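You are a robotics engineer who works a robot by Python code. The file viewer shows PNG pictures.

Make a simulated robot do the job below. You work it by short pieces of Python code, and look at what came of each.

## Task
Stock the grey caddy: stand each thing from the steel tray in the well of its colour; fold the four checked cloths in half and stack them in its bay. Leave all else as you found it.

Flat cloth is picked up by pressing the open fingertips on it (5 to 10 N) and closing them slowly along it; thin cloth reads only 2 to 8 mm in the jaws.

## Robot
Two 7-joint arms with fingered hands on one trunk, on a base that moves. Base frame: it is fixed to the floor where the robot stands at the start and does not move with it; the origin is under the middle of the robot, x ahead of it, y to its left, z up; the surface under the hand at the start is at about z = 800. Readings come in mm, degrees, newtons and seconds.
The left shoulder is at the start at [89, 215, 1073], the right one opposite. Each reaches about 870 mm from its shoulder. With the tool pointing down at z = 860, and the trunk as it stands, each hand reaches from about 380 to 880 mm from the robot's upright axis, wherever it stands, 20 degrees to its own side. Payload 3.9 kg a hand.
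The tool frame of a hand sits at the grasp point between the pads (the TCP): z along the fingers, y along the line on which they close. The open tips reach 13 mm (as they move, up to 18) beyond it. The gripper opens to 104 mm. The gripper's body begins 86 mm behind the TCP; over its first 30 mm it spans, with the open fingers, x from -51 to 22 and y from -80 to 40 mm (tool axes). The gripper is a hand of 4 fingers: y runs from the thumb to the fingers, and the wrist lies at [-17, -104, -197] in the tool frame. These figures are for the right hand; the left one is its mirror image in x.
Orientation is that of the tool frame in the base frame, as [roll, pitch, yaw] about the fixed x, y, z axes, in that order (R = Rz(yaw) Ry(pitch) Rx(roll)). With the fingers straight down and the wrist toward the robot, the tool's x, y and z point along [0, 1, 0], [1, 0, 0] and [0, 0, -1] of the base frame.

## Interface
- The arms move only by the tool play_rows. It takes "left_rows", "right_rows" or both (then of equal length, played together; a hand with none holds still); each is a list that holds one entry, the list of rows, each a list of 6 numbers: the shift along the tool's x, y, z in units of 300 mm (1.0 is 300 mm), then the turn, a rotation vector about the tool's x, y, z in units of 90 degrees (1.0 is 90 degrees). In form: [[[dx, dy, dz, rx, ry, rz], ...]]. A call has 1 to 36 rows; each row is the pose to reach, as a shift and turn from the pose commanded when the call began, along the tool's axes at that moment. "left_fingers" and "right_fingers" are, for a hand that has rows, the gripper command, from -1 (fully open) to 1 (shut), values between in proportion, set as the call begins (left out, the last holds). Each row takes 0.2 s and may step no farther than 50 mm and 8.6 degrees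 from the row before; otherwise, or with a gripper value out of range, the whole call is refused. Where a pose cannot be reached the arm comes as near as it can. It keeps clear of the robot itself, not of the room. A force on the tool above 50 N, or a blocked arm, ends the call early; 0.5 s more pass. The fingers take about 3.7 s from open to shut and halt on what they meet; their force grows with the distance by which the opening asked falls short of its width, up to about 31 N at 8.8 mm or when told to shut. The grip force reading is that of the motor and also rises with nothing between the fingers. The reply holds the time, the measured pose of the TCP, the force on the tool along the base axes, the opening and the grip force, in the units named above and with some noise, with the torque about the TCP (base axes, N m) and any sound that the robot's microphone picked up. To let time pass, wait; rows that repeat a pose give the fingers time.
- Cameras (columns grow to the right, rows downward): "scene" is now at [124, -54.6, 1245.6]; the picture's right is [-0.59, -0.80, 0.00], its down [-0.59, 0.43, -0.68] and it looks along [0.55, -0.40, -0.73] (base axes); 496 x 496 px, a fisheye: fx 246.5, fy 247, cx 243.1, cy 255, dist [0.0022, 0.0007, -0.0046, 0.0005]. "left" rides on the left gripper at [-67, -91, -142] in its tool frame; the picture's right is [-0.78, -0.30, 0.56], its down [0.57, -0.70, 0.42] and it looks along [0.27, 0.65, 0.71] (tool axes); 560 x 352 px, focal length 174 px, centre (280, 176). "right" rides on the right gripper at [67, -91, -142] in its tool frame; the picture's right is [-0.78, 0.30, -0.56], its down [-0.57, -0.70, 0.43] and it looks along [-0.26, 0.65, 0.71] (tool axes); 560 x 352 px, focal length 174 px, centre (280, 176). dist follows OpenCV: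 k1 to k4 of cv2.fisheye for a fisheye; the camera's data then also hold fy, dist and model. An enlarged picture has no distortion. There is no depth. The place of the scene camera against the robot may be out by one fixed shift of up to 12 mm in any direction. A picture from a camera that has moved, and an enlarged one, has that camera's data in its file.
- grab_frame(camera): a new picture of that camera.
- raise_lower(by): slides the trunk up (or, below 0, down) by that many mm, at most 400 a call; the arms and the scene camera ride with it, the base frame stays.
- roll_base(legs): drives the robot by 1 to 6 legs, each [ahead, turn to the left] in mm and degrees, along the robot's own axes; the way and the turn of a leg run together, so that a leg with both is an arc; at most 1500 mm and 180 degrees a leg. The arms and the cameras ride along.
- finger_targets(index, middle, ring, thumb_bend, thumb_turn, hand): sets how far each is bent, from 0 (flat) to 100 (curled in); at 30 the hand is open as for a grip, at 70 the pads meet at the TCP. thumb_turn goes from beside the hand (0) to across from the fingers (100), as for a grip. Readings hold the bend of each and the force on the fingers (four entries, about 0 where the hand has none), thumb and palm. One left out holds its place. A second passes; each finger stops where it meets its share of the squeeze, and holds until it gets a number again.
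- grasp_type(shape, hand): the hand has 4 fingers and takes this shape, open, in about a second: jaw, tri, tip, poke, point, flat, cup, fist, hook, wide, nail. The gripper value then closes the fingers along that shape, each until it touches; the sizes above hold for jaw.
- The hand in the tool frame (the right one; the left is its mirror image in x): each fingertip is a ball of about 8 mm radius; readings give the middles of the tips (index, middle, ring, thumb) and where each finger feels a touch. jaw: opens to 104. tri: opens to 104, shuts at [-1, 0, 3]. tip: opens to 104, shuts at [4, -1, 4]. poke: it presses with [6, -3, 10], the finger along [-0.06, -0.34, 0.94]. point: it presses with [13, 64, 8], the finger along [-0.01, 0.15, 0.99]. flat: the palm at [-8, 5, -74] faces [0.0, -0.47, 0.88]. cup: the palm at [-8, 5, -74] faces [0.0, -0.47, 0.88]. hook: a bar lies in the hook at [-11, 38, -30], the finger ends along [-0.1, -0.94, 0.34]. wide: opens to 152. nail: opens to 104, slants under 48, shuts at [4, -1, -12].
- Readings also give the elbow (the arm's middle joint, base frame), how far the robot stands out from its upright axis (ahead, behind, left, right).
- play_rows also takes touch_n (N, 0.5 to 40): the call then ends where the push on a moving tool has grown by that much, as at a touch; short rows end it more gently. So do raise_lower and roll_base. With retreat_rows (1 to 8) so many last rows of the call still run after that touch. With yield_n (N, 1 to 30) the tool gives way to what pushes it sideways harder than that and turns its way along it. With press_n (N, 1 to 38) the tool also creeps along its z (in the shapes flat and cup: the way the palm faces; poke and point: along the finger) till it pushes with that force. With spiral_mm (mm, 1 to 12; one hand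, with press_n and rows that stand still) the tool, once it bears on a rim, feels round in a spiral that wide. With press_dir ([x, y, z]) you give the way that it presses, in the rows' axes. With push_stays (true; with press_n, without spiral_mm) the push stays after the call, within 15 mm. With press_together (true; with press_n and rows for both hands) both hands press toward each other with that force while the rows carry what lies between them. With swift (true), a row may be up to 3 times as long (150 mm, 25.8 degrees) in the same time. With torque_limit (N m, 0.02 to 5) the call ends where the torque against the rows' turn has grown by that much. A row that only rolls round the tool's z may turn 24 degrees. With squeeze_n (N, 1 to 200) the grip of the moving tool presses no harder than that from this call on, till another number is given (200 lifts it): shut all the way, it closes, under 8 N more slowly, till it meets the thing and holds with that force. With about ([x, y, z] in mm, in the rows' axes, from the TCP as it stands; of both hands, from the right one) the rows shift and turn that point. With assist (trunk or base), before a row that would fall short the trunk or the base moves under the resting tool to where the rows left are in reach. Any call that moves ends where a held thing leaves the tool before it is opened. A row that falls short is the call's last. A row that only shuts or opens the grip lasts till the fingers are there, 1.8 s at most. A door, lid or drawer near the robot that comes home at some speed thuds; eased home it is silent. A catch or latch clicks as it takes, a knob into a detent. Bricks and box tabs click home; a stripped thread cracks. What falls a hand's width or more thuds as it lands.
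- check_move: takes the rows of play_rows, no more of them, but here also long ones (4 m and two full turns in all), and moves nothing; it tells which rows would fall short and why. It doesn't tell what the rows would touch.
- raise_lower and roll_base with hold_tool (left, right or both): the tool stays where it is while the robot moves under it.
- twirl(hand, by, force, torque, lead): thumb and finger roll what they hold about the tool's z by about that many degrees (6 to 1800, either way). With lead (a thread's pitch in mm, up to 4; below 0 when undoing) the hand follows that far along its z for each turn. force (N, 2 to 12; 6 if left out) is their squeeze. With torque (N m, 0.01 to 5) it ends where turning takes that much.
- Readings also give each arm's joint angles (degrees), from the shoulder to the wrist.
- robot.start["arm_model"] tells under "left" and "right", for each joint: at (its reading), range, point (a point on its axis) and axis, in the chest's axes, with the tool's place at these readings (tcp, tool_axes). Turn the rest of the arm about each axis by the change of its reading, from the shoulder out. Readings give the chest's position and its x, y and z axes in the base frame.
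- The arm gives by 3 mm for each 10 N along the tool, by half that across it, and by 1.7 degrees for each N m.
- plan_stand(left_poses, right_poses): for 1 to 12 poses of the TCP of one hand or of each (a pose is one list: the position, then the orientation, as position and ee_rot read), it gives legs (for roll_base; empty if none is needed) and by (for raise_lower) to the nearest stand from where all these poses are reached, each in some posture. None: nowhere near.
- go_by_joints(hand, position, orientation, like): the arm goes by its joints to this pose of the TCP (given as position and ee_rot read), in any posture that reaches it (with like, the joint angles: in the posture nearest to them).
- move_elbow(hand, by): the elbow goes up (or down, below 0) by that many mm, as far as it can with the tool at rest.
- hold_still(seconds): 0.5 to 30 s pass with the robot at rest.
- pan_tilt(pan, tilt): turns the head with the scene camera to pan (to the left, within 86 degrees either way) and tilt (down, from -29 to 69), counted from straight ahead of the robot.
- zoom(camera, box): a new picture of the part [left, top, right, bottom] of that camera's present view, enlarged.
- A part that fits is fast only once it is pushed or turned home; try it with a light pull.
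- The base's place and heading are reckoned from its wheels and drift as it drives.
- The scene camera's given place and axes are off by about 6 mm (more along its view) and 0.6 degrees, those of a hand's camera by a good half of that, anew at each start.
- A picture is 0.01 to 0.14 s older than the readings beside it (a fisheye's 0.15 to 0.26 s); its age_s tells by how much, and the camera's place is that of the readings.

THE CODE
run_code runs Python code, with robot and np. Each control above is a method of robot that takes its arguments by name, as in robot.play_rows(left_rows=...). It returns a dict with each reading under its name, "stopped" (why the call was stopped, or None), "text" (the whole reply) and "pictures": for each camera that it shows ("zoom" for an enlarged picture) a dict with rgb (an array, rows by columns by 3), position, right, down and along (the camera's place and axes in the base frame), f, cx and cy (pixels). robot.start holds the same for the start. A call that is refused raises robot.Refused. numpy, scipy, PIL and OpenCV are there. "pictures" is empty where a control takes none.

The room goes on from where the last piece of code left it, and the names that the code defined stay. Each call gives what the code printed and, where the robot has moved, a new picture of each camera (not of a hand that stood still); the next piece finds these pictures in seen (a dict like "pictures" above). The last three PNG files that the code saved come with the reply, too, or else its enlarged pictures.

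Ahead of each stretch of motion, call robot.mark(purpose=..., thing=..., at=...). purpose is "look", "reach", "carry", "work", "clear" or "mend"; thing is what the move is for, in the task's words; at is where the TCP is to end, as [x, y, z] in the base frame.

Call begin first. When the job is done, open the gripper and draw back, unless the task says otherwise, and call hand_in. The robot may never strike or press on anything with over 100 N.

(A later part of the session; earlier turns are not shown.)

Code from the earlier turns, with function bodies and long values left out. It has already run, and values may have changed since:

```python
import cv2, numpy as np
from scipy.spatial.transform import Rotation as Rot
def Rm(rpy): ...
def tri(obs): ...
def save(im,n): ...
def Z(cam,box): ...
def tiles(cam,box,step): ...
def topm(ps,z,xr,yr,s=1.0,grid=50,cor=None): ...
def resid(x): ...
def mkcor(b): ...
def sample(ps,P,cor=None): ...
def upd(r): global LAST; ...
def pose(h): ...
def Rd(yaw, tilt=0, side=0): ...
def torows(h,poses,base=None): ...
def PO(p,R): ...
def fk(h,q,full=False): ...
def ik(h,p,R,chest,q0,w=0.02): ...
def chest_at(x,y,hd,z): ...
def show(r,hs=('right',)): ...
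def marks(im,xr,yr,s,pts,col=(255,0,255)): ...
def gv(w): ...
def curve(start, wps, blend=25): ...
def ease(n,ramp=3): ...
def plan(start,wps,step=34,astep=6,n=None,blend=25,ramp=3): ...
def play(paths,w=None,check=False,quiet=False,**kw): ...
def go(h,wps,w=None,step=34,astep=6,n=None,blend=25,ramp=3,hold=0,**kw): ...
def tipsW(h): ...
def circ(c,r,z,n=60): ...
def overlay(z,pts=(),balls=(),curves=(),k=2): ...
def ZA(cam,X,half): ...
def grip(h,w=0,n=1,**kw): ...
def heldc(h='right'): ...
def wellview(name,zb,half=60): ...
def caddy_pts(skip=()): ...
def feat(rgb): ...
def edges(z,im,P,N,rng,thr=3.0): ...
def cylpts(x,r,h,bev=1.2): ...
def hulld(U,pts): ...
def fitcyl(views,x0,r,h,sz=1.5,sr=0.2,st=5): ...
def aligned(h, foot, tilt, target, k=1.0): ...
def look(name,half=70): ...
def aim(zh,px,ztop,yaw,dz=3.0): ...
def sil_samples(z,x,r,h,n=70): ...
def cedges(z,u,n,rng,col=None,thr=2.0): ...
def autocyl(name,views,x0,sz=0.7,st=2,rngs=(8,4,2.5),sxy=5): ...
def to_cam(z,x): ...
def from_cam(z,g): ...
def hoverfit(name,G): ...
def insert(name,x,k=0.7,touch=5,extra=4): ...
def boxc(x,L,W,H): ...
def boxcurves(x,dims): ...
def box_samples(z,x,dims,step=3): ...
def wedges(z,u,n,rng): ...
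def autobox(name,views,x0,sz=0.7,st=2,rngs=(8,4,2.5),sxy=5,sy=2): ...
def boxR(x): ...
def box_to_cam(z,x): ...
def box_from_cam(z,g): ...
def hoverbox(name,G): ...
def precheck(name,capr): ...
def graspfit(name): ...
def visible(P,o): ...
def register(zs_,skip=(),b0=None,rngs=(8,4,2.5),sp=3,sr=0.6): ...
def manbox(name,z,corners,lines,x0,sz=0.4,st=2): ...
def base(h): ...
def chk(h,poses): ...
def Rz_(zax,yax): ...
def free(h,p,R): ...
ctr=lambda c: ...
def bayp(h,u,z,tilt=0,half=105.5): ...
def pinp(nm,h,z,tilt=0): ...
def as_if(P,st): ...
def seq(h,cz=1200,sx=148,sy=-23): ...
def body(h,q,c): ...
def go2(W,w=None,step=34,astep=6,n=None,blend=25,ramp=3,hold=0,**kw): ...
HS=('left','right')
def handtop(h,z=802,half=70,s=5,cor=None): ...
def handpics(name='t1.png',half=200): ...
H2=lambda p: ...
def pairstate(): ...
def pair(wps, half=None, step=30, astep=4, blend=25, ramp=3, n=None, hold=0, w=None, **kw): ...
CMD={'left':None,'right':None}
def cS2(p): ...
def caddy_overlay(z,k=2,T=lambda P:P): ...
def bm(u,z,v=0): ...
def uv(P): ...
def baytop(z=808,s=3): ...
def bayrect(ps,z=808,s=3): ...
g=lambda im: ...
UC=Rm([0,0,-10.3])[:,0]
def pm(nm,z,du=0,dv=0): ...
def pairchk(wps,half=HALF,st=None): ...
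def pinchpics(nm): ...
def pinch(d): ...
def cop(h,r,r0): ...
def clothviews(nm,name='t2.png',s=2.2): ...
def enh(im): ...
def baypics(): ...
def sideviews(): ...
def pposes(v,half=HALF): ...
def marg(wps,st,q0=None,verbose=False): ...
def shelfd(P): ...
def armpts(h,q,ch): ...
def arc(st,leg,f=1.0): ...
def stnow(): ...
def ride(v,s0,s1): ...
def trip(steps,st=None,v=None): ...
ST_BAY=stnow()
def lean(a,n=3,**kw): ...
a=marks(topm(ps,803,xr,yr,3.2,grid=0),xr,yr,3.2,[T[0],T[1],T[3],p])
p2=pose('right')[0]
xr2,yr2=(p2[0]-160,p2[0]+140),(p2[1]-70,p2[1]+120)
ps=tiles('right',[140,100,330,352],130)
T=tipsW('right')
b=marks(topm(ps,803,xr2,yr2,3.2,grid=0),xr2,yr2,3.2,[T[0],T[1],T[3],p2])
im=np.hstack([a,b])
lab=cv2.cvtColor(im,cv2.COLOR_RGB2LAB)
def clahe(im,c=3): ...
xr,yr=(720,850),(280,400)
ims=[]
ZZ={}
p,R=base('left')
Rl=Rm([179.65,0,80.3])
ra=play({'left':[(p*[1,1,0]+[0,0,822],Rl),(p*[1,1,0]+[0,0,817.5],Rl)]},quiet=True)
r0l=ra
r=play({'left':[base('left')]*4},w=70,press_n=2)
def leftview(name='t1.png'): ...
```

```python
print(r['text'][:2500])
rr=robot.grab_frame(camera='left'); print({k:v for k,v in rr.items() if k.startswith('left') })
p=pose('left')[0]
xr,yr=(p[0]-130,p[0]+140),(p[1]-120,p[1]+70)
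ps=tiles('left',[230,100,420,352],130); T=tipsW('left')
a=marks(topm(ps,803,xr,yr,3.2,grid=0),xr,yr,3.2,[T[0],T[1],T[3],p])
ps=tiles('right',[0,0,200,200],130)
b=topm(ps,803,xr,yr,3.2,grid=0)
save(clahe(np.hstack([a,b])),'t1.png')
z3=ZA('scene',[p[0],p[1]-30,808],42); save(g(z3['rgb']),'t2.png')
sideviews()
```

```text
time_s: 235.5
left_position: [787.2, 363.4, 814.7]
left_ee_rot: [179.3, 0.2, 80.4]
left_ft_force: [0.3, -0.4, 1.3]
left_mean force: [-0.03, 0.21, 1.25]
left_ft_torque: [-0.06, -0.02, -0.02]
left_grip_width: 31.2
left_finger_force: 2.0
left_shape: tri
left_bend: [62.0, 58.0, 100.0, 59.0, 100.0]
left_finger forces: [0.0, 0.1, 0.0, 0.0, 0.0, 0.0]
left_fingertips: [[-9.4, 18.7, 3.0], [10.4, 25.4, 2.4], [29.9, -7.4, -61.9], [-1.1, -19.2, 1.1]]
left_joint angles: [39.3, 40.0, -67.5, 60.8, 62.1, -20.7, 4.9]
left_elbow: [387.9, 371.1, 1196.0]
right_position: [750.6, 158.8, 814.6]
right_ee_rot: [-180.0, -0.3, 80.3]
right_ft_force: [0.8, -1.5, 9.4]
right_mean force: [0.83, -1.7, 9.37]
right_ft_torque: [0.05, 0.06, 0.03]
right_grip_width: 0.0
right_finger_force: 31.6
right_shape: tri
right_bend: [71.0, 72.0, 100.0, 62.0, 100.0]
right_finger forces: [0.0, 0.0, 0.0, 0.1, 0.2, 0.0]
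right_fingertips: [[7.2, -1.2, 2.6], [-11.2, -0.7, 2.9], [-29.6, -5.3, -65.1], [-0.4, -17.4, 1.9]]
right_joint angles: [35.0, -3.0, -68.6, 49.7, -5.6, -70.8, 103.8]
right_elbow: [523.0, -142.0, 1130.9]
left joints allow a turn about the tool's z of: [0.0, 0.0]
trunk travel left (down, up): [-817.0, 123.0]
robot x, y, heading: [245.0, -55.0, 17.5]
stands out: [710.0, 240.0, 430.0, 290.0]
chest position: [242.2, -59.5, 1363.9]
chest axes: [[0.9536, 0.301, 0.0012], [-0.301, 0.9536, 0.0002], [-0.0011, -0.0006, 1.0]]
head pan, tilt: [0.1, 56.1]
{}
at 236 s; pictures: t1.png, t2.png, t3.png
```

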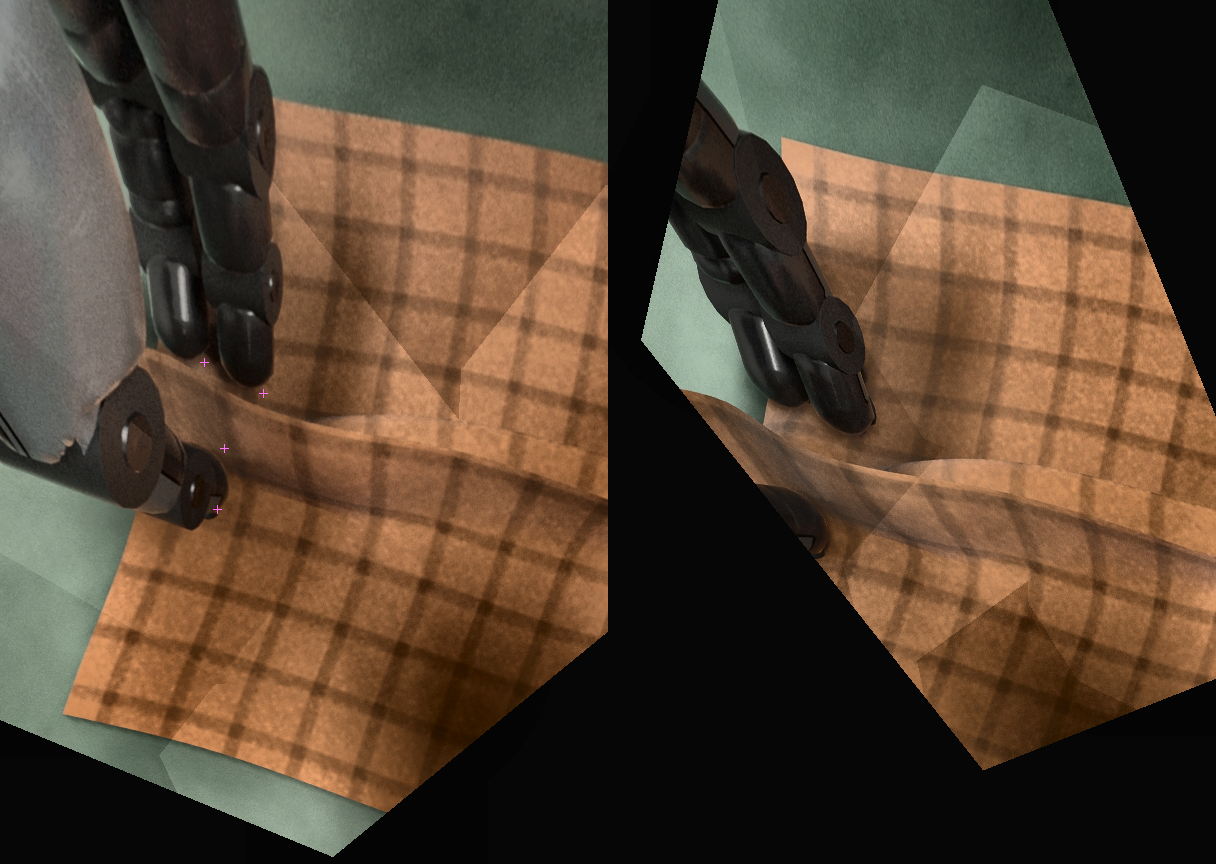

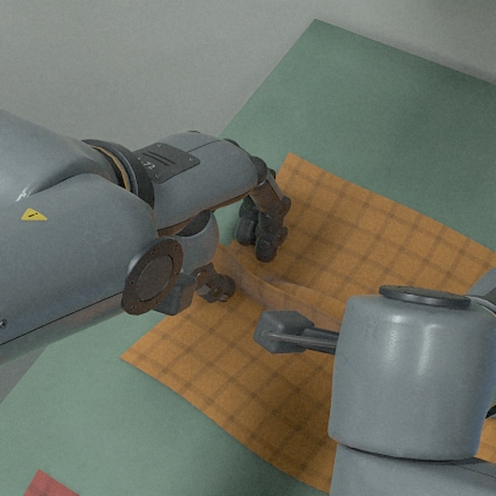

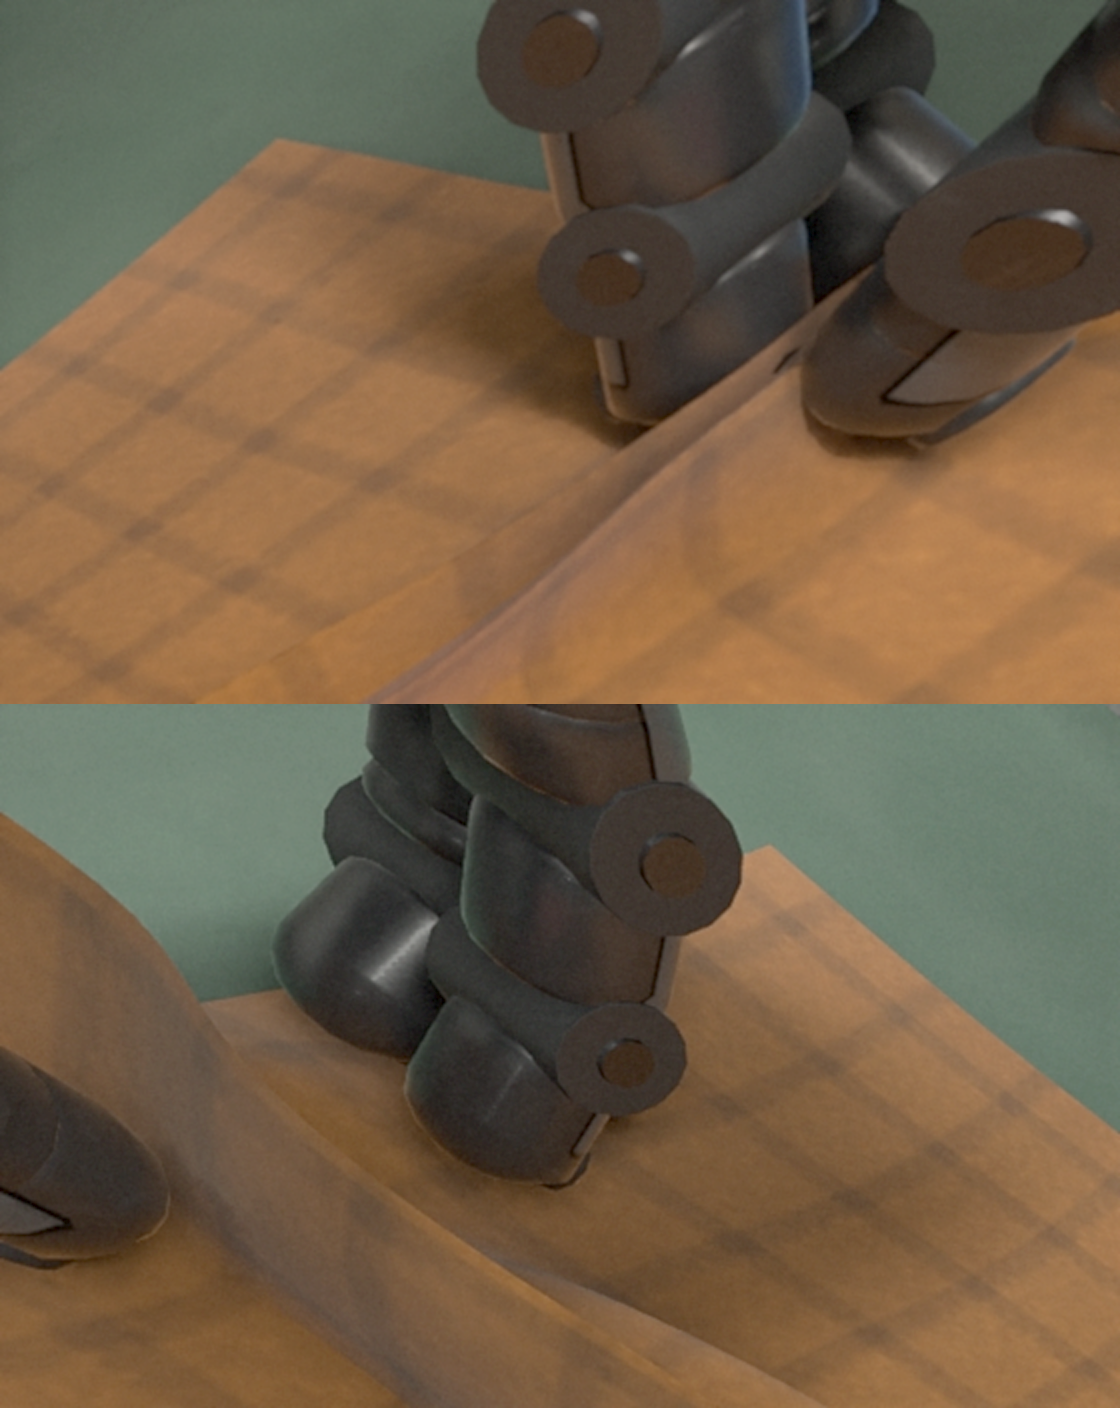

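```python
p,R=base('left'); R2=R@Rot.from_rotvec(np.radians([0.5,0,0])).as_matrix()
r=play({'left':[(p,R2)]*5},w=0,press_n=4)
leftview(); clothviews('orange'); sideviews()
```

```text
t 237.2 stopped: None
left pos [787.8, 362.8, 815.3] rot [179.6, -0.1, 80.3] F [-0.2, -0.2, 6.7] T [-0.09, -0.04, -0.03] w 5.6 gf 31.3
   tips [[-7.8, 9.3, 3.9], [10.8, 6.8, 1.3], [29.9, -3.0, -63.8], [0.1, -4.3, 0.0]] ff [0.0, 0.1, 0.0, 0.0, 0.0, 0.0] q [39.5, 39.7, -67.5, 60.5, 61.6, -21.2, 5.2] elbow [390.2, 370.0, 1196.0]
at 237 s; pictures: scene, left, t1.png, t2.png, t3.png
```

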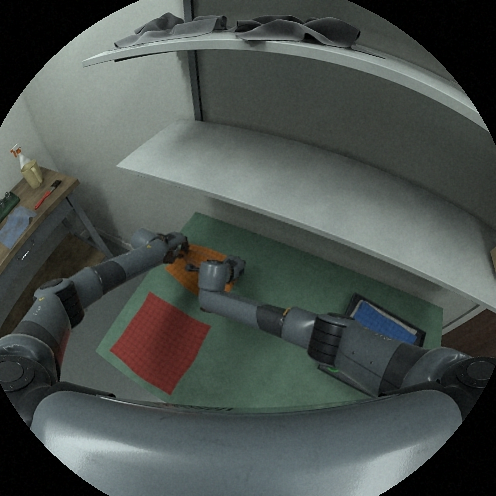

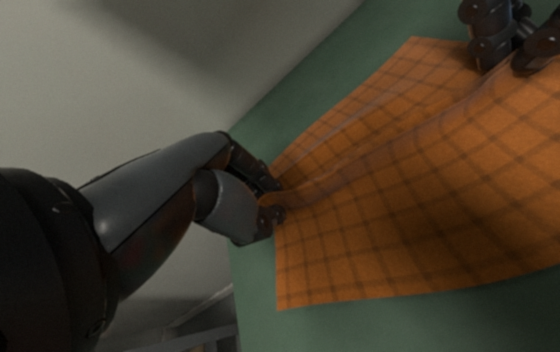

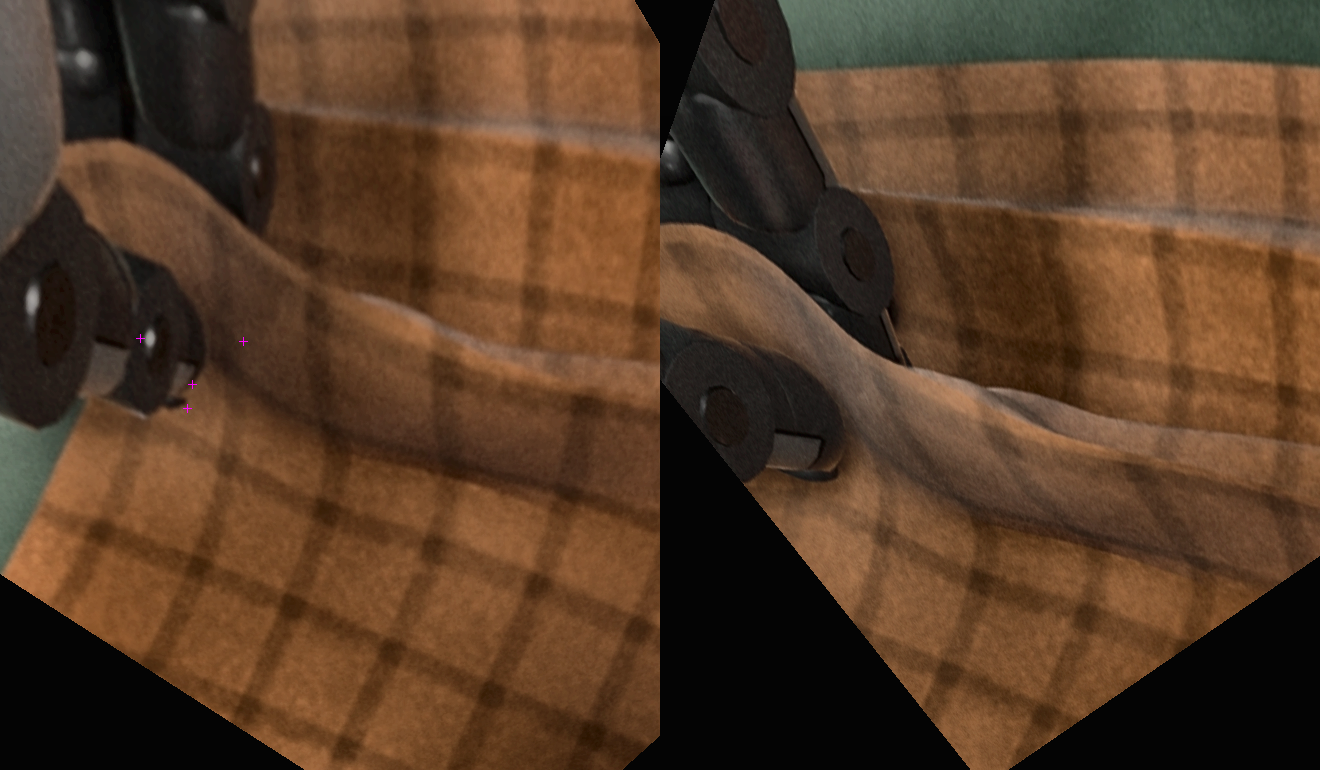

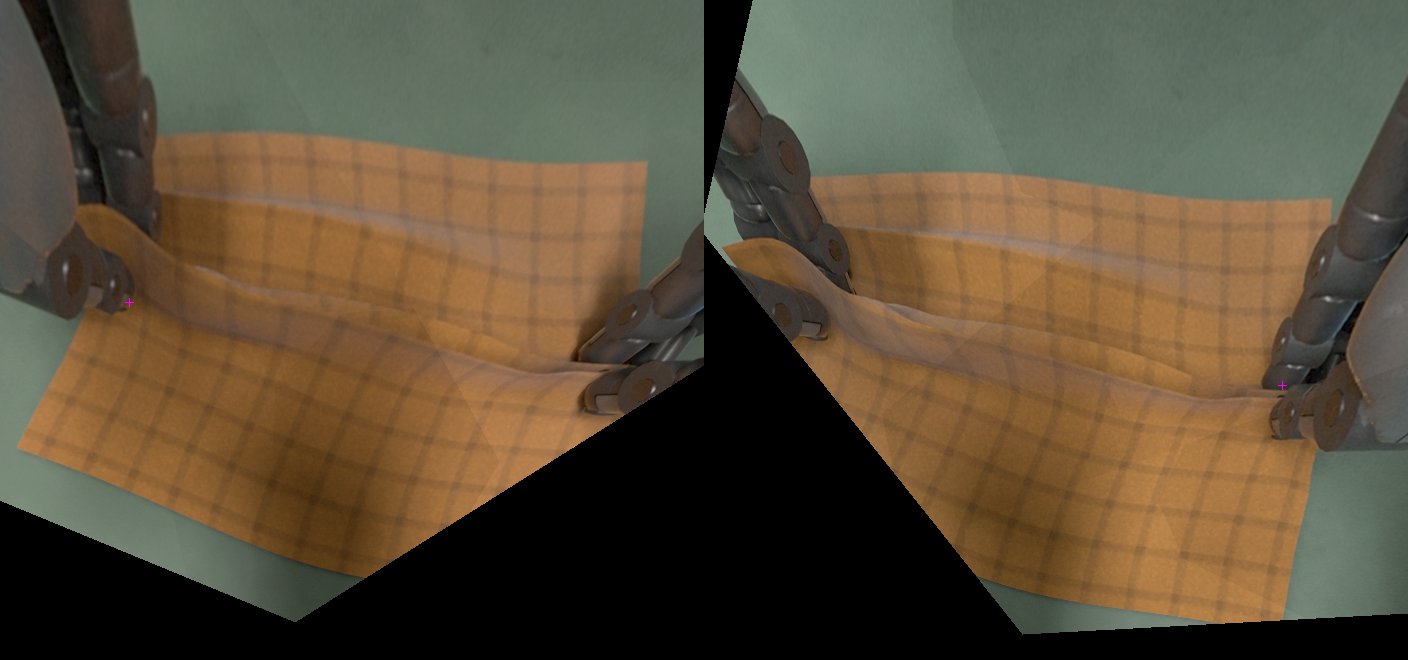

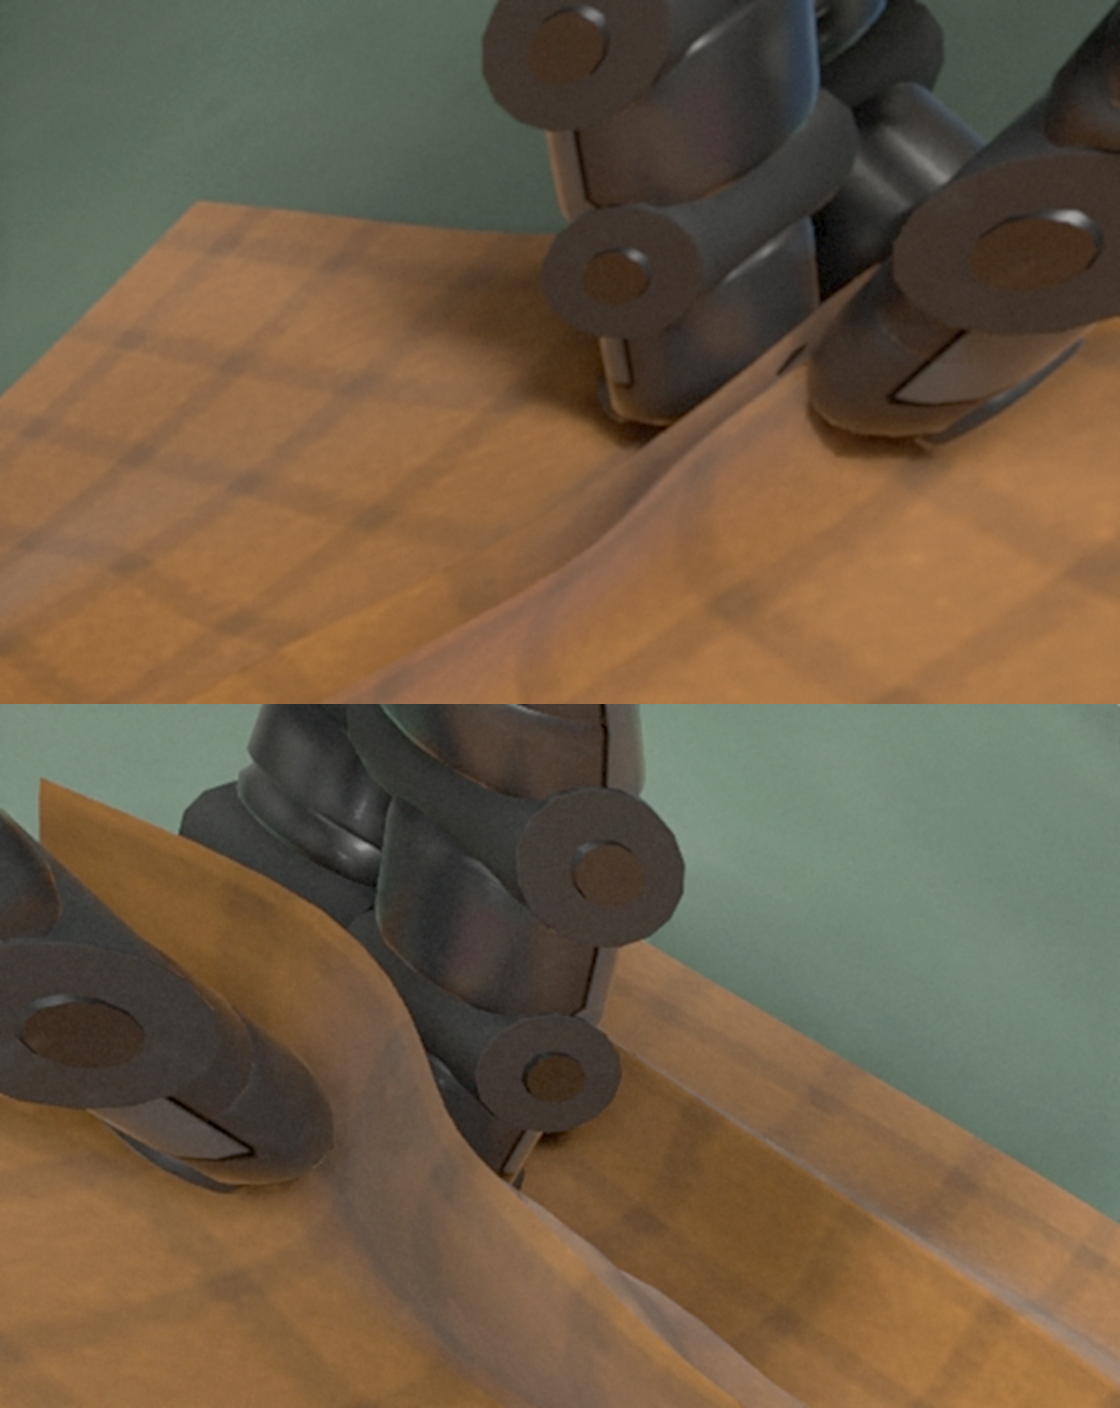

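```python
robot.mark(purpose='carry',thing='orange checked cloth',at=list(map(float,bm(42,845,-5))))
m,yaw,hf=pairstate(); print(m,yaw,hf)
r=pair([(m*[1,1,0]+[0,0,900],yaw),(m*[1,1,0]+[0,0,950]-12*UC,yaw)],step=22)
def hangviews():
    c=(pose('left')[0]+pose('right')[0])/2-[0,0,55]
    zs=ZA('scene',c,60); save(g(zs['rgb']),'t1.png')
    save(g(np.vstack([Z('left',[200,0,560,352])['rgb'],Z('right',[0,0,360,352])['rgb']])),'t2.png')
hangviews()
```

```text
[769.05 260.7  815.  ] -10.40604948948878 103.80738172211069
t 240.2 stopped: None
left pos [775.8, 366.2, 947.0] rot [-179.5, 0.2, 79.2] F [0.0, 0.0, -0.1] T [-0.02, -0.01, -0.01] w 3.6 gf 31.1
   tips [[-8.0, 9.4, 4.0], [10.9, 6.3, 1.2], [29.9, -3.0, -63.8], [0.1, -4.3, 0.0]] ff [0.0, 0.0, 0.1, 0.1, 0.0, 0.0] q [39.7, 58.4, -60.9, 89.2, 58.6, -35.3, 15.4] elbow [345.0, 430.0, 1255.9]
right pos [739.2, 160.6, 944.9] rot [-179.7, 0.5, 79.8] F [0.6, -0.4, -0.4] T [0.08, 0.03, 0.04] w 0.0 gf 31.0
   tips [[7.2, -1.2, 2.6], [-11.2, -0.7, 2.9], [-29.6, -5.3, -65.1], [-0.4, -17.4, 1.9]] ff [0.0, 0.1, 0.1, 0.0, 0.1, 0.0] q [36.9, 5.2, -64.2, 78.8, -1.4, -93.6, 96.7] elbow [552.1, -174.0, 1139.1]
at 240 s; pictures: scene, right, left, t1.png, t2.png
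```

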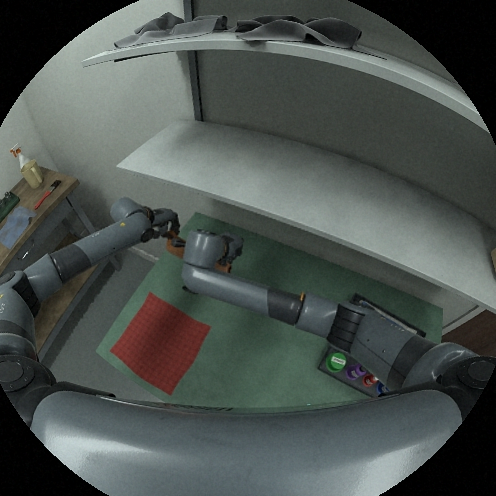

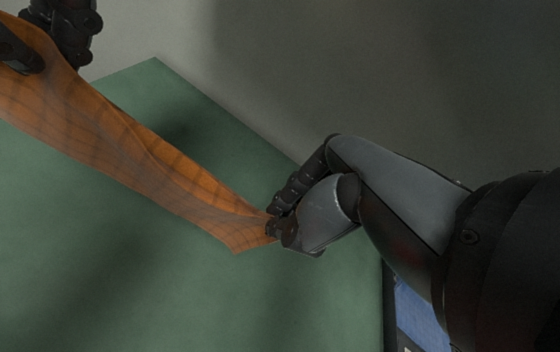

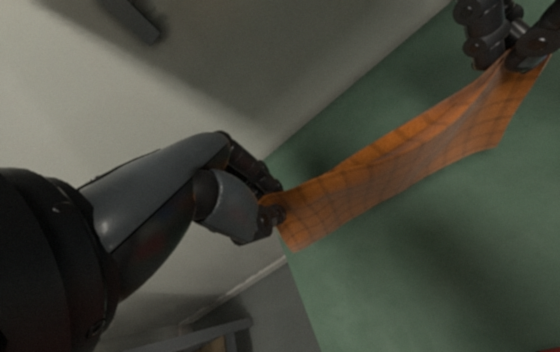

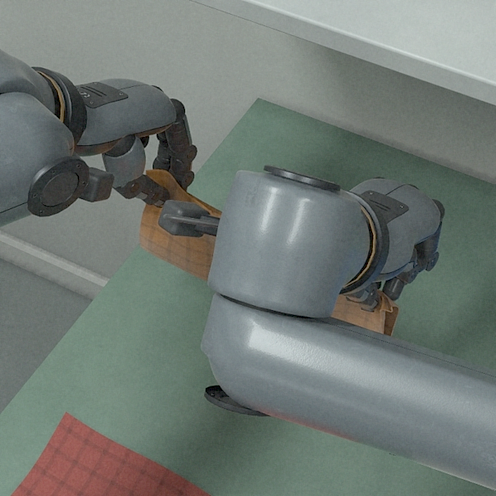

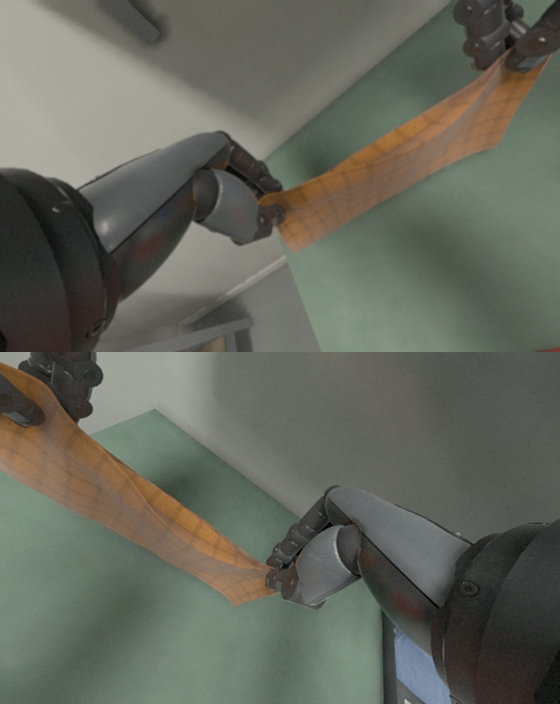

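```python
ZL=Z('left',[250,20,560,290]); ZR=Z('right',[0,20,310,290])
save(clahe(cv2.resize(ZL['rgb'],None,fx=2.2,fy=2.2,interpolation=cv2.INTER_CUBIC),2),'t1.png')
save(clahe(cv2.resize(ZR['rgb'],None,fx=2.2,fy=2.2,interpolation=cv2.INTER_CUBIC),2),'t2.png')
print(ZL['rgb'].shape,ZR['rgb'].shape)
# view of the hanging plane
def hangplane(ps,s=3,off=0):
    m,yaw,hf=pairstate(); R=Rd(yaw); vs=170-(np.arange(340*s)+.5)/s; zs=70-(np.arange(220*s)+.5)/s; V,Zz=np.meshgrid(vs,zs)
    im=sample(ps,m+V[...,None]*R[:,0]+off*R[:,1]+Zz[...,None]*np.array([0,0,1.]))
    for zz in range(-150,70,25): cv2.line(im,(0,int((70-zz)*s)),(12 if zz else 340*s,int((70-zz)*s)),(255,255,0),1)
    return im
save(np.vstack([clahe(hangplane([ZL],2,-6),2),clahe(hangplane([ZR],2,-6),2)]),'t3.png')
```

```text
(352, 560, 3) (352, 560, 3)
at 241 s; pictures: t1.png, t2.png, t3.png
```

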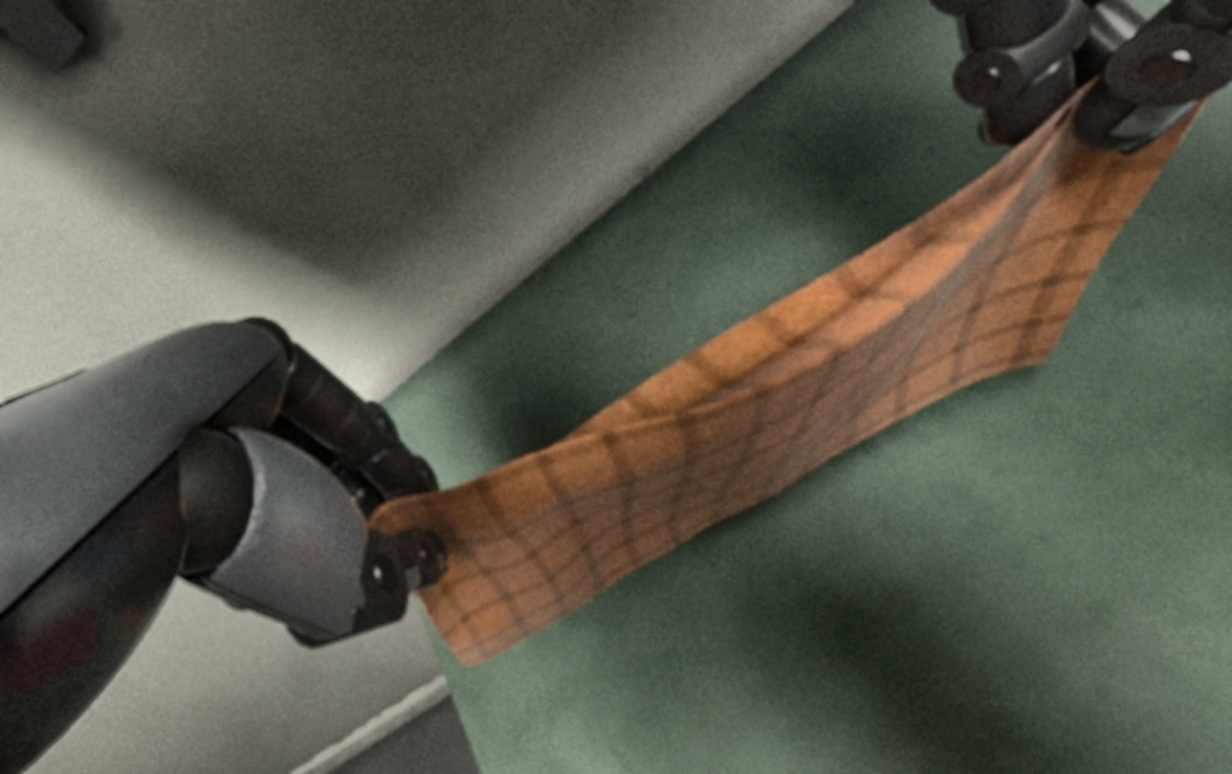

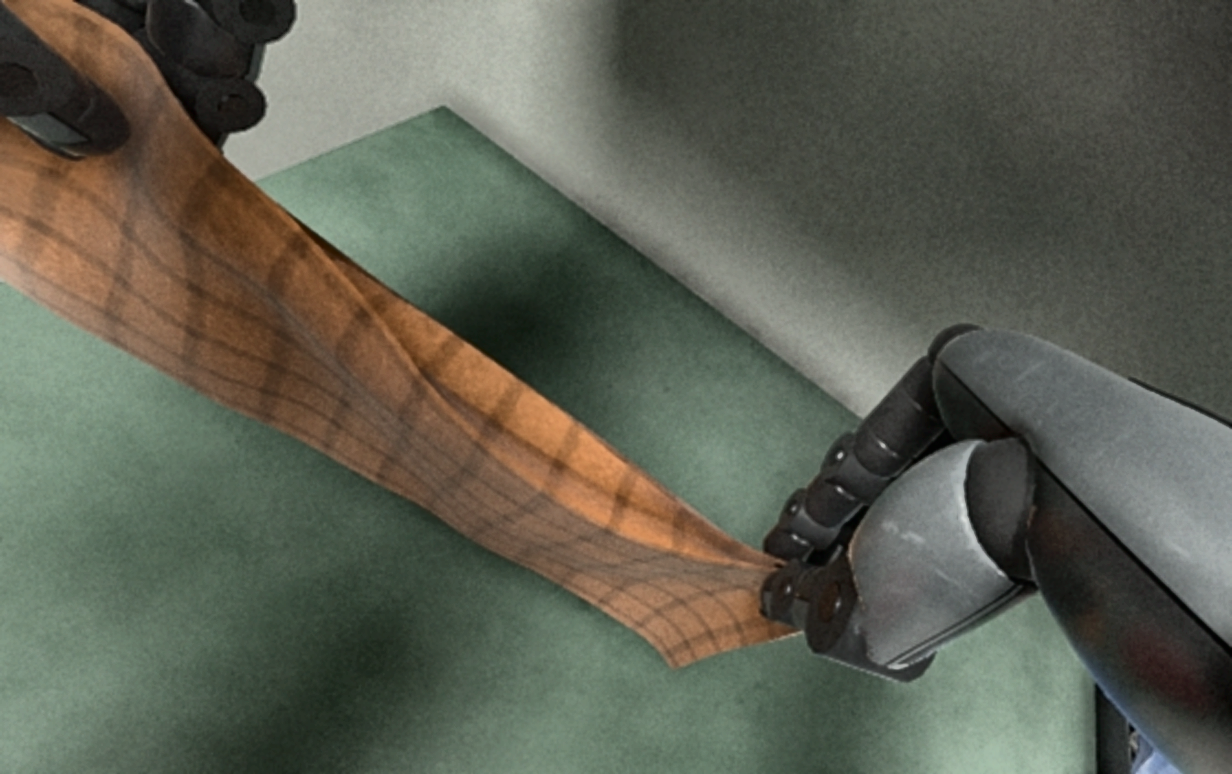

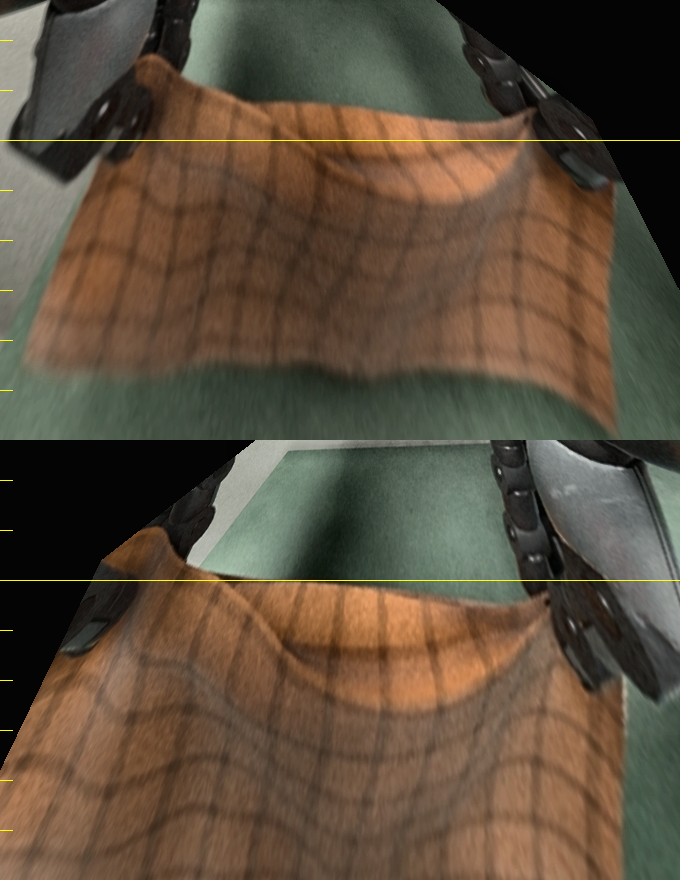

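```python
X,e=tri([(ZL,np.array([1045,362])/2.2),(ZR,np.array([678,668])/2.2)]); print('right corner',X,e,X-pose('right')[0])
zs=ZA('scene',(pose('left')[0]+pose('right')[0])/2-[0,0,55],60)
X,e=tri([(ZL,np.array([470,666])/2.2),(cS2(zs),np.array([140.,247]))]); print('left corner',X,e,X-pose('left')[0])
s1=stnow(); leg=[-45,-47]; s0=arc(s1,leg); print(s0,ST_BAY)
back=(bm(-80,955,352),-24,4); pre=ride(back,s0,s1); print('pre',pre)
trip([('go',pre[0],pre[1],pre[2]),('roll',leg),('go',bm(-70,972,290),-18,8),('go',bm(-66,972,20),-16.9,4),('go',bm(-44,906,-5),-16.9,0),('go',bm(42,845,-5),-16.9,-12)]);
```

```text
right corner [716.16 150.96 831.84] [5.2, 5.2] [ -23.04   -9.64 -113.06]
left corner [784.42 425.23 821.13] [0.9, 0.9] [   8.62   59.03 -125.87]
(np.float64(200.58846773686307), np.float64(-54.14903350045011), np.float64(-29.470981043341983), 1365.0) (200.4, -54.8, np.float64(-29.938884323630855), 1364.8)
pre (array([597.57, 313.73, 955.  ]), np.float64(23.0), 4)
go [598. 314. 955.] 23.0 clear {'left': 145, 'right': 127} {'left': (0.0, 'j4:21', [-21, 73, -24, 123, 6, -40, 70]), 'right': (0.0, 'j2:31', [37, 9, -77, 92, -4, -83, 84])}
roll -> [ 200.6  -54.1  -29.5 1365. ] pair [714. -59. 955.] -24.0 bay [-80. 357. 955.] clear {'left': 91, 'right': 131}
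go [ 706. -121.  972.] -18 clear {'left': 92, 'right': 132} {'left': (0.0, 'j4:17', [-15, 62, -30, 127, -5, -56, 74]), 'right': (0.0, 'j6:40', [36, 22, -75, 102, -4, -75, 78])}
go [ 631. -380.  972.] -16.9 clear {'left': 103, 'right': 135} {'left': (0.0, 'j6:28', [19, 20, -56, 105, -12, -86, 75]), 'right': (0.0, 'j4:31', [30, 62, -62, 112, 17, -47, 64])}
go [ 645. -411.  906.] -16.9 clear {'left': 117, 'right': 146} {'left': (0.0, 'j6:37', [23, 15, -57, 88, -9, -77, 77]), 'right': (0.0, 'j4:47', [33, 55, -66, 97, 22, -41, 59])}
go [ 727. -436.  845.] -16.9 clear {'left': 124, 'right': 135} {'left': (0.0, 'j2:29', [39, 7, -51, 53, 12, -62, 66]), 'right': (0.0, 'j4:51', [50, 30, -73, 54, 54, -40, 31])}
at 241 s; pictures: 985_zoom.png
```

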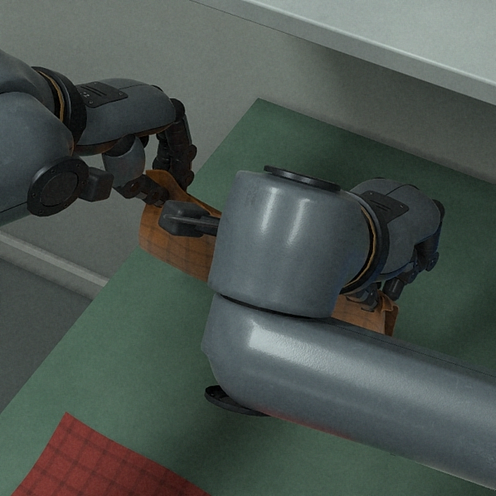

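```python
r=pair([(pre[0],pre[1],pre[2])],step=24,astep=4,quiet=True); print(r['stopped'],[r[h+'_position'] for h in HS])
if r['stopped'] is None:
    r=upd(robot.roll_base(legs=[[-45,-47.4]])); CMD['left']=CMD['right']=None
    show(r,HS); print(stnow(),pairstate(),uv(pairstate()[0]))
    save(g(baytop()),'t1.png')
```

```text
None [[557.2, 408.6, 954.7], [638.8, 218.4, 954.7]]
t 247.2 stopped: None
left pos [755.4, 31.3, 954.2] rot [176.0, 0.0, 65.5] F [-0.2, -0.1, -0.3] T [-0.06, -0.03, -0.01] w 1.6 gf 31.0
   tips [[-7.4, 8.8, 4.6], [10.9, 6.3, 1.2], [29.9, -3.0, -63.8], [0.1, -4.3, 0.0]] ff [0.0, 0.0, 0.1, 0.0, 0.1, 0.0] q [-17.7, 78.7, -29.8, 122.7, 3.0, -38.4, 78.6] elbow [487.9, 361.0, 1294.0]
right pos [670.0, -158.3, 954.9] rot [175.9, -0.1, 65.2] F [0.3, 0.1, -0.5] T [0.03, -0.04, 0.03] w 0.0 gf 30.6
   tips [[7.2, -1.2, 2.6], [-11.2, -0.7, 2.9], [-29.6, -5.3, -65.1], [0.0, -16.4, 2.2]] ff [0.0, 0.0, 0.1, 0.0, 0.0, 0.0] q [36.6, 8.5, -77.4, 91.7, -4.4, -82.8, 83.9] elbow [311.0, -371.1, 1135.1]
(199.5, -53.8, np.float64(-30.026305055032143), 1365.0) (array([712.7 , -63.5 , 954.55]), np.float64(-24.247846454528254), np.float64(103.9727368111468)) [-79.9 352.  954.6]
at 247 s; pictures: scene, right, left, t1.png
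```

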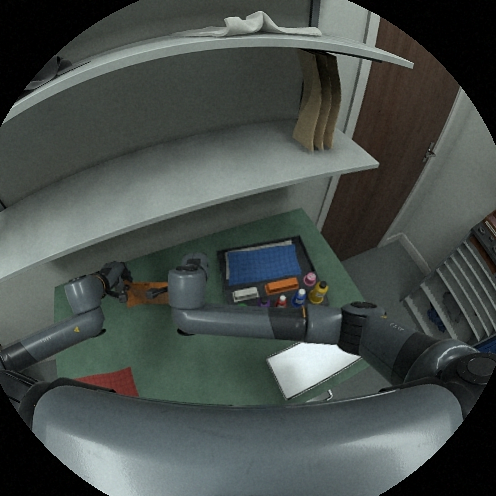

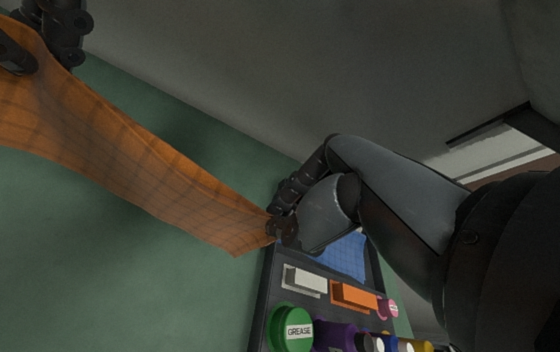

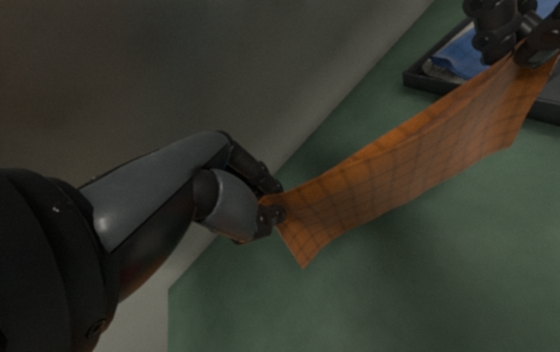

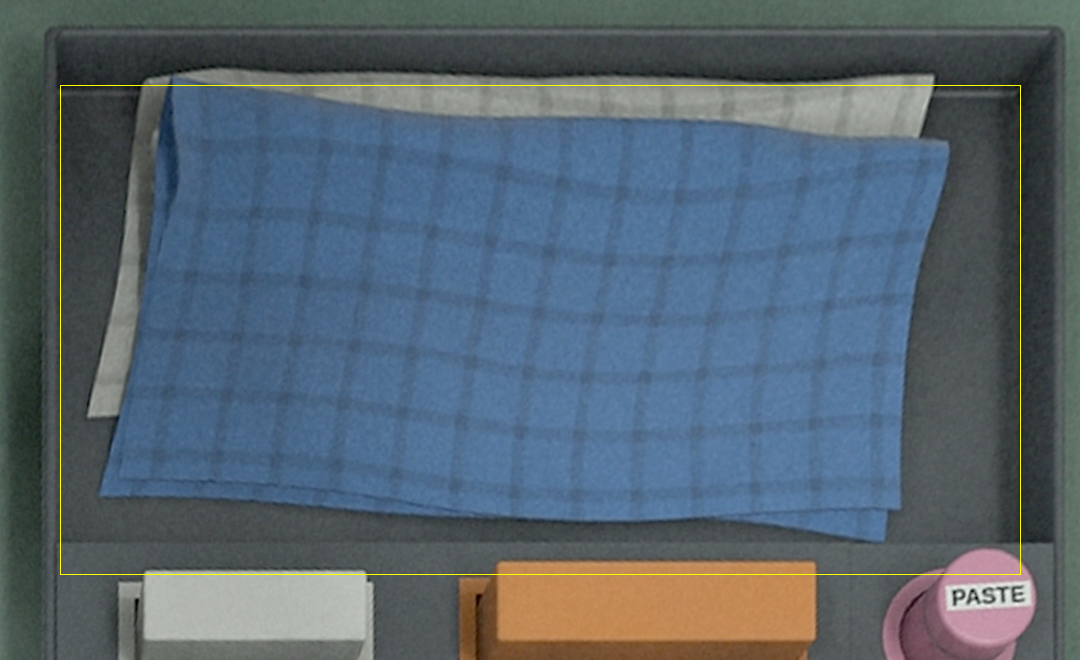

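```python
r=pair([(bm(-70,972,290),-19,6),(bm(-62,972,40),-16.9,3),(bm(-56,955,-3),-16.9,0)],step=28)
baypics(); save(g(baytop()),'t1.png')
```

```text
t 252.2 stopped: None
left pos [663.8, -306.2, 955.1] rot [-180.0, -0.2, 73.2] F [0.3, -0.2, -0.1] T [-0.03, 0.06, -0.01] w 1.6 gf 30.9
   tips [[-7.4, 8.8, 4.6], [10.9, 6.3, 1.2], [29.9, -3.0, -63.8], [0.1, -4.3, 0.0]] ff [0.1, 0.1, 0.1, 0.1, 0.0, 0.1] q [27.0, 20.9, -59.4, 98.6, -2.9, -85.7, 79.7] elbow [539.3, 85.1, 1125.2]
right pos [603.0, -505.3, 955.5] rot [179.7, -0.1, 72.9] F [0.2, -0.2, -0.3] T [0.06, -0.02, 0.03] w 0.0 gf 31.0
   tips [[7.2, -1.2, 2.6], [-11.2, -0.7, 2.9], [-29.6, -5.3, -65.1], [0.0, -16.4, 2.2]] ff [0.0, 0.1, 0.1, 0.1, 0.0, 0.0] q [31.5, 59.1, -61.1, 106.3, 25.7, -47.0, 56.4] elbow [162.1, -546.0, 1237.1]
at 253 s; pictures: scene, right, left, t2.png, t3.png, t1.png
```

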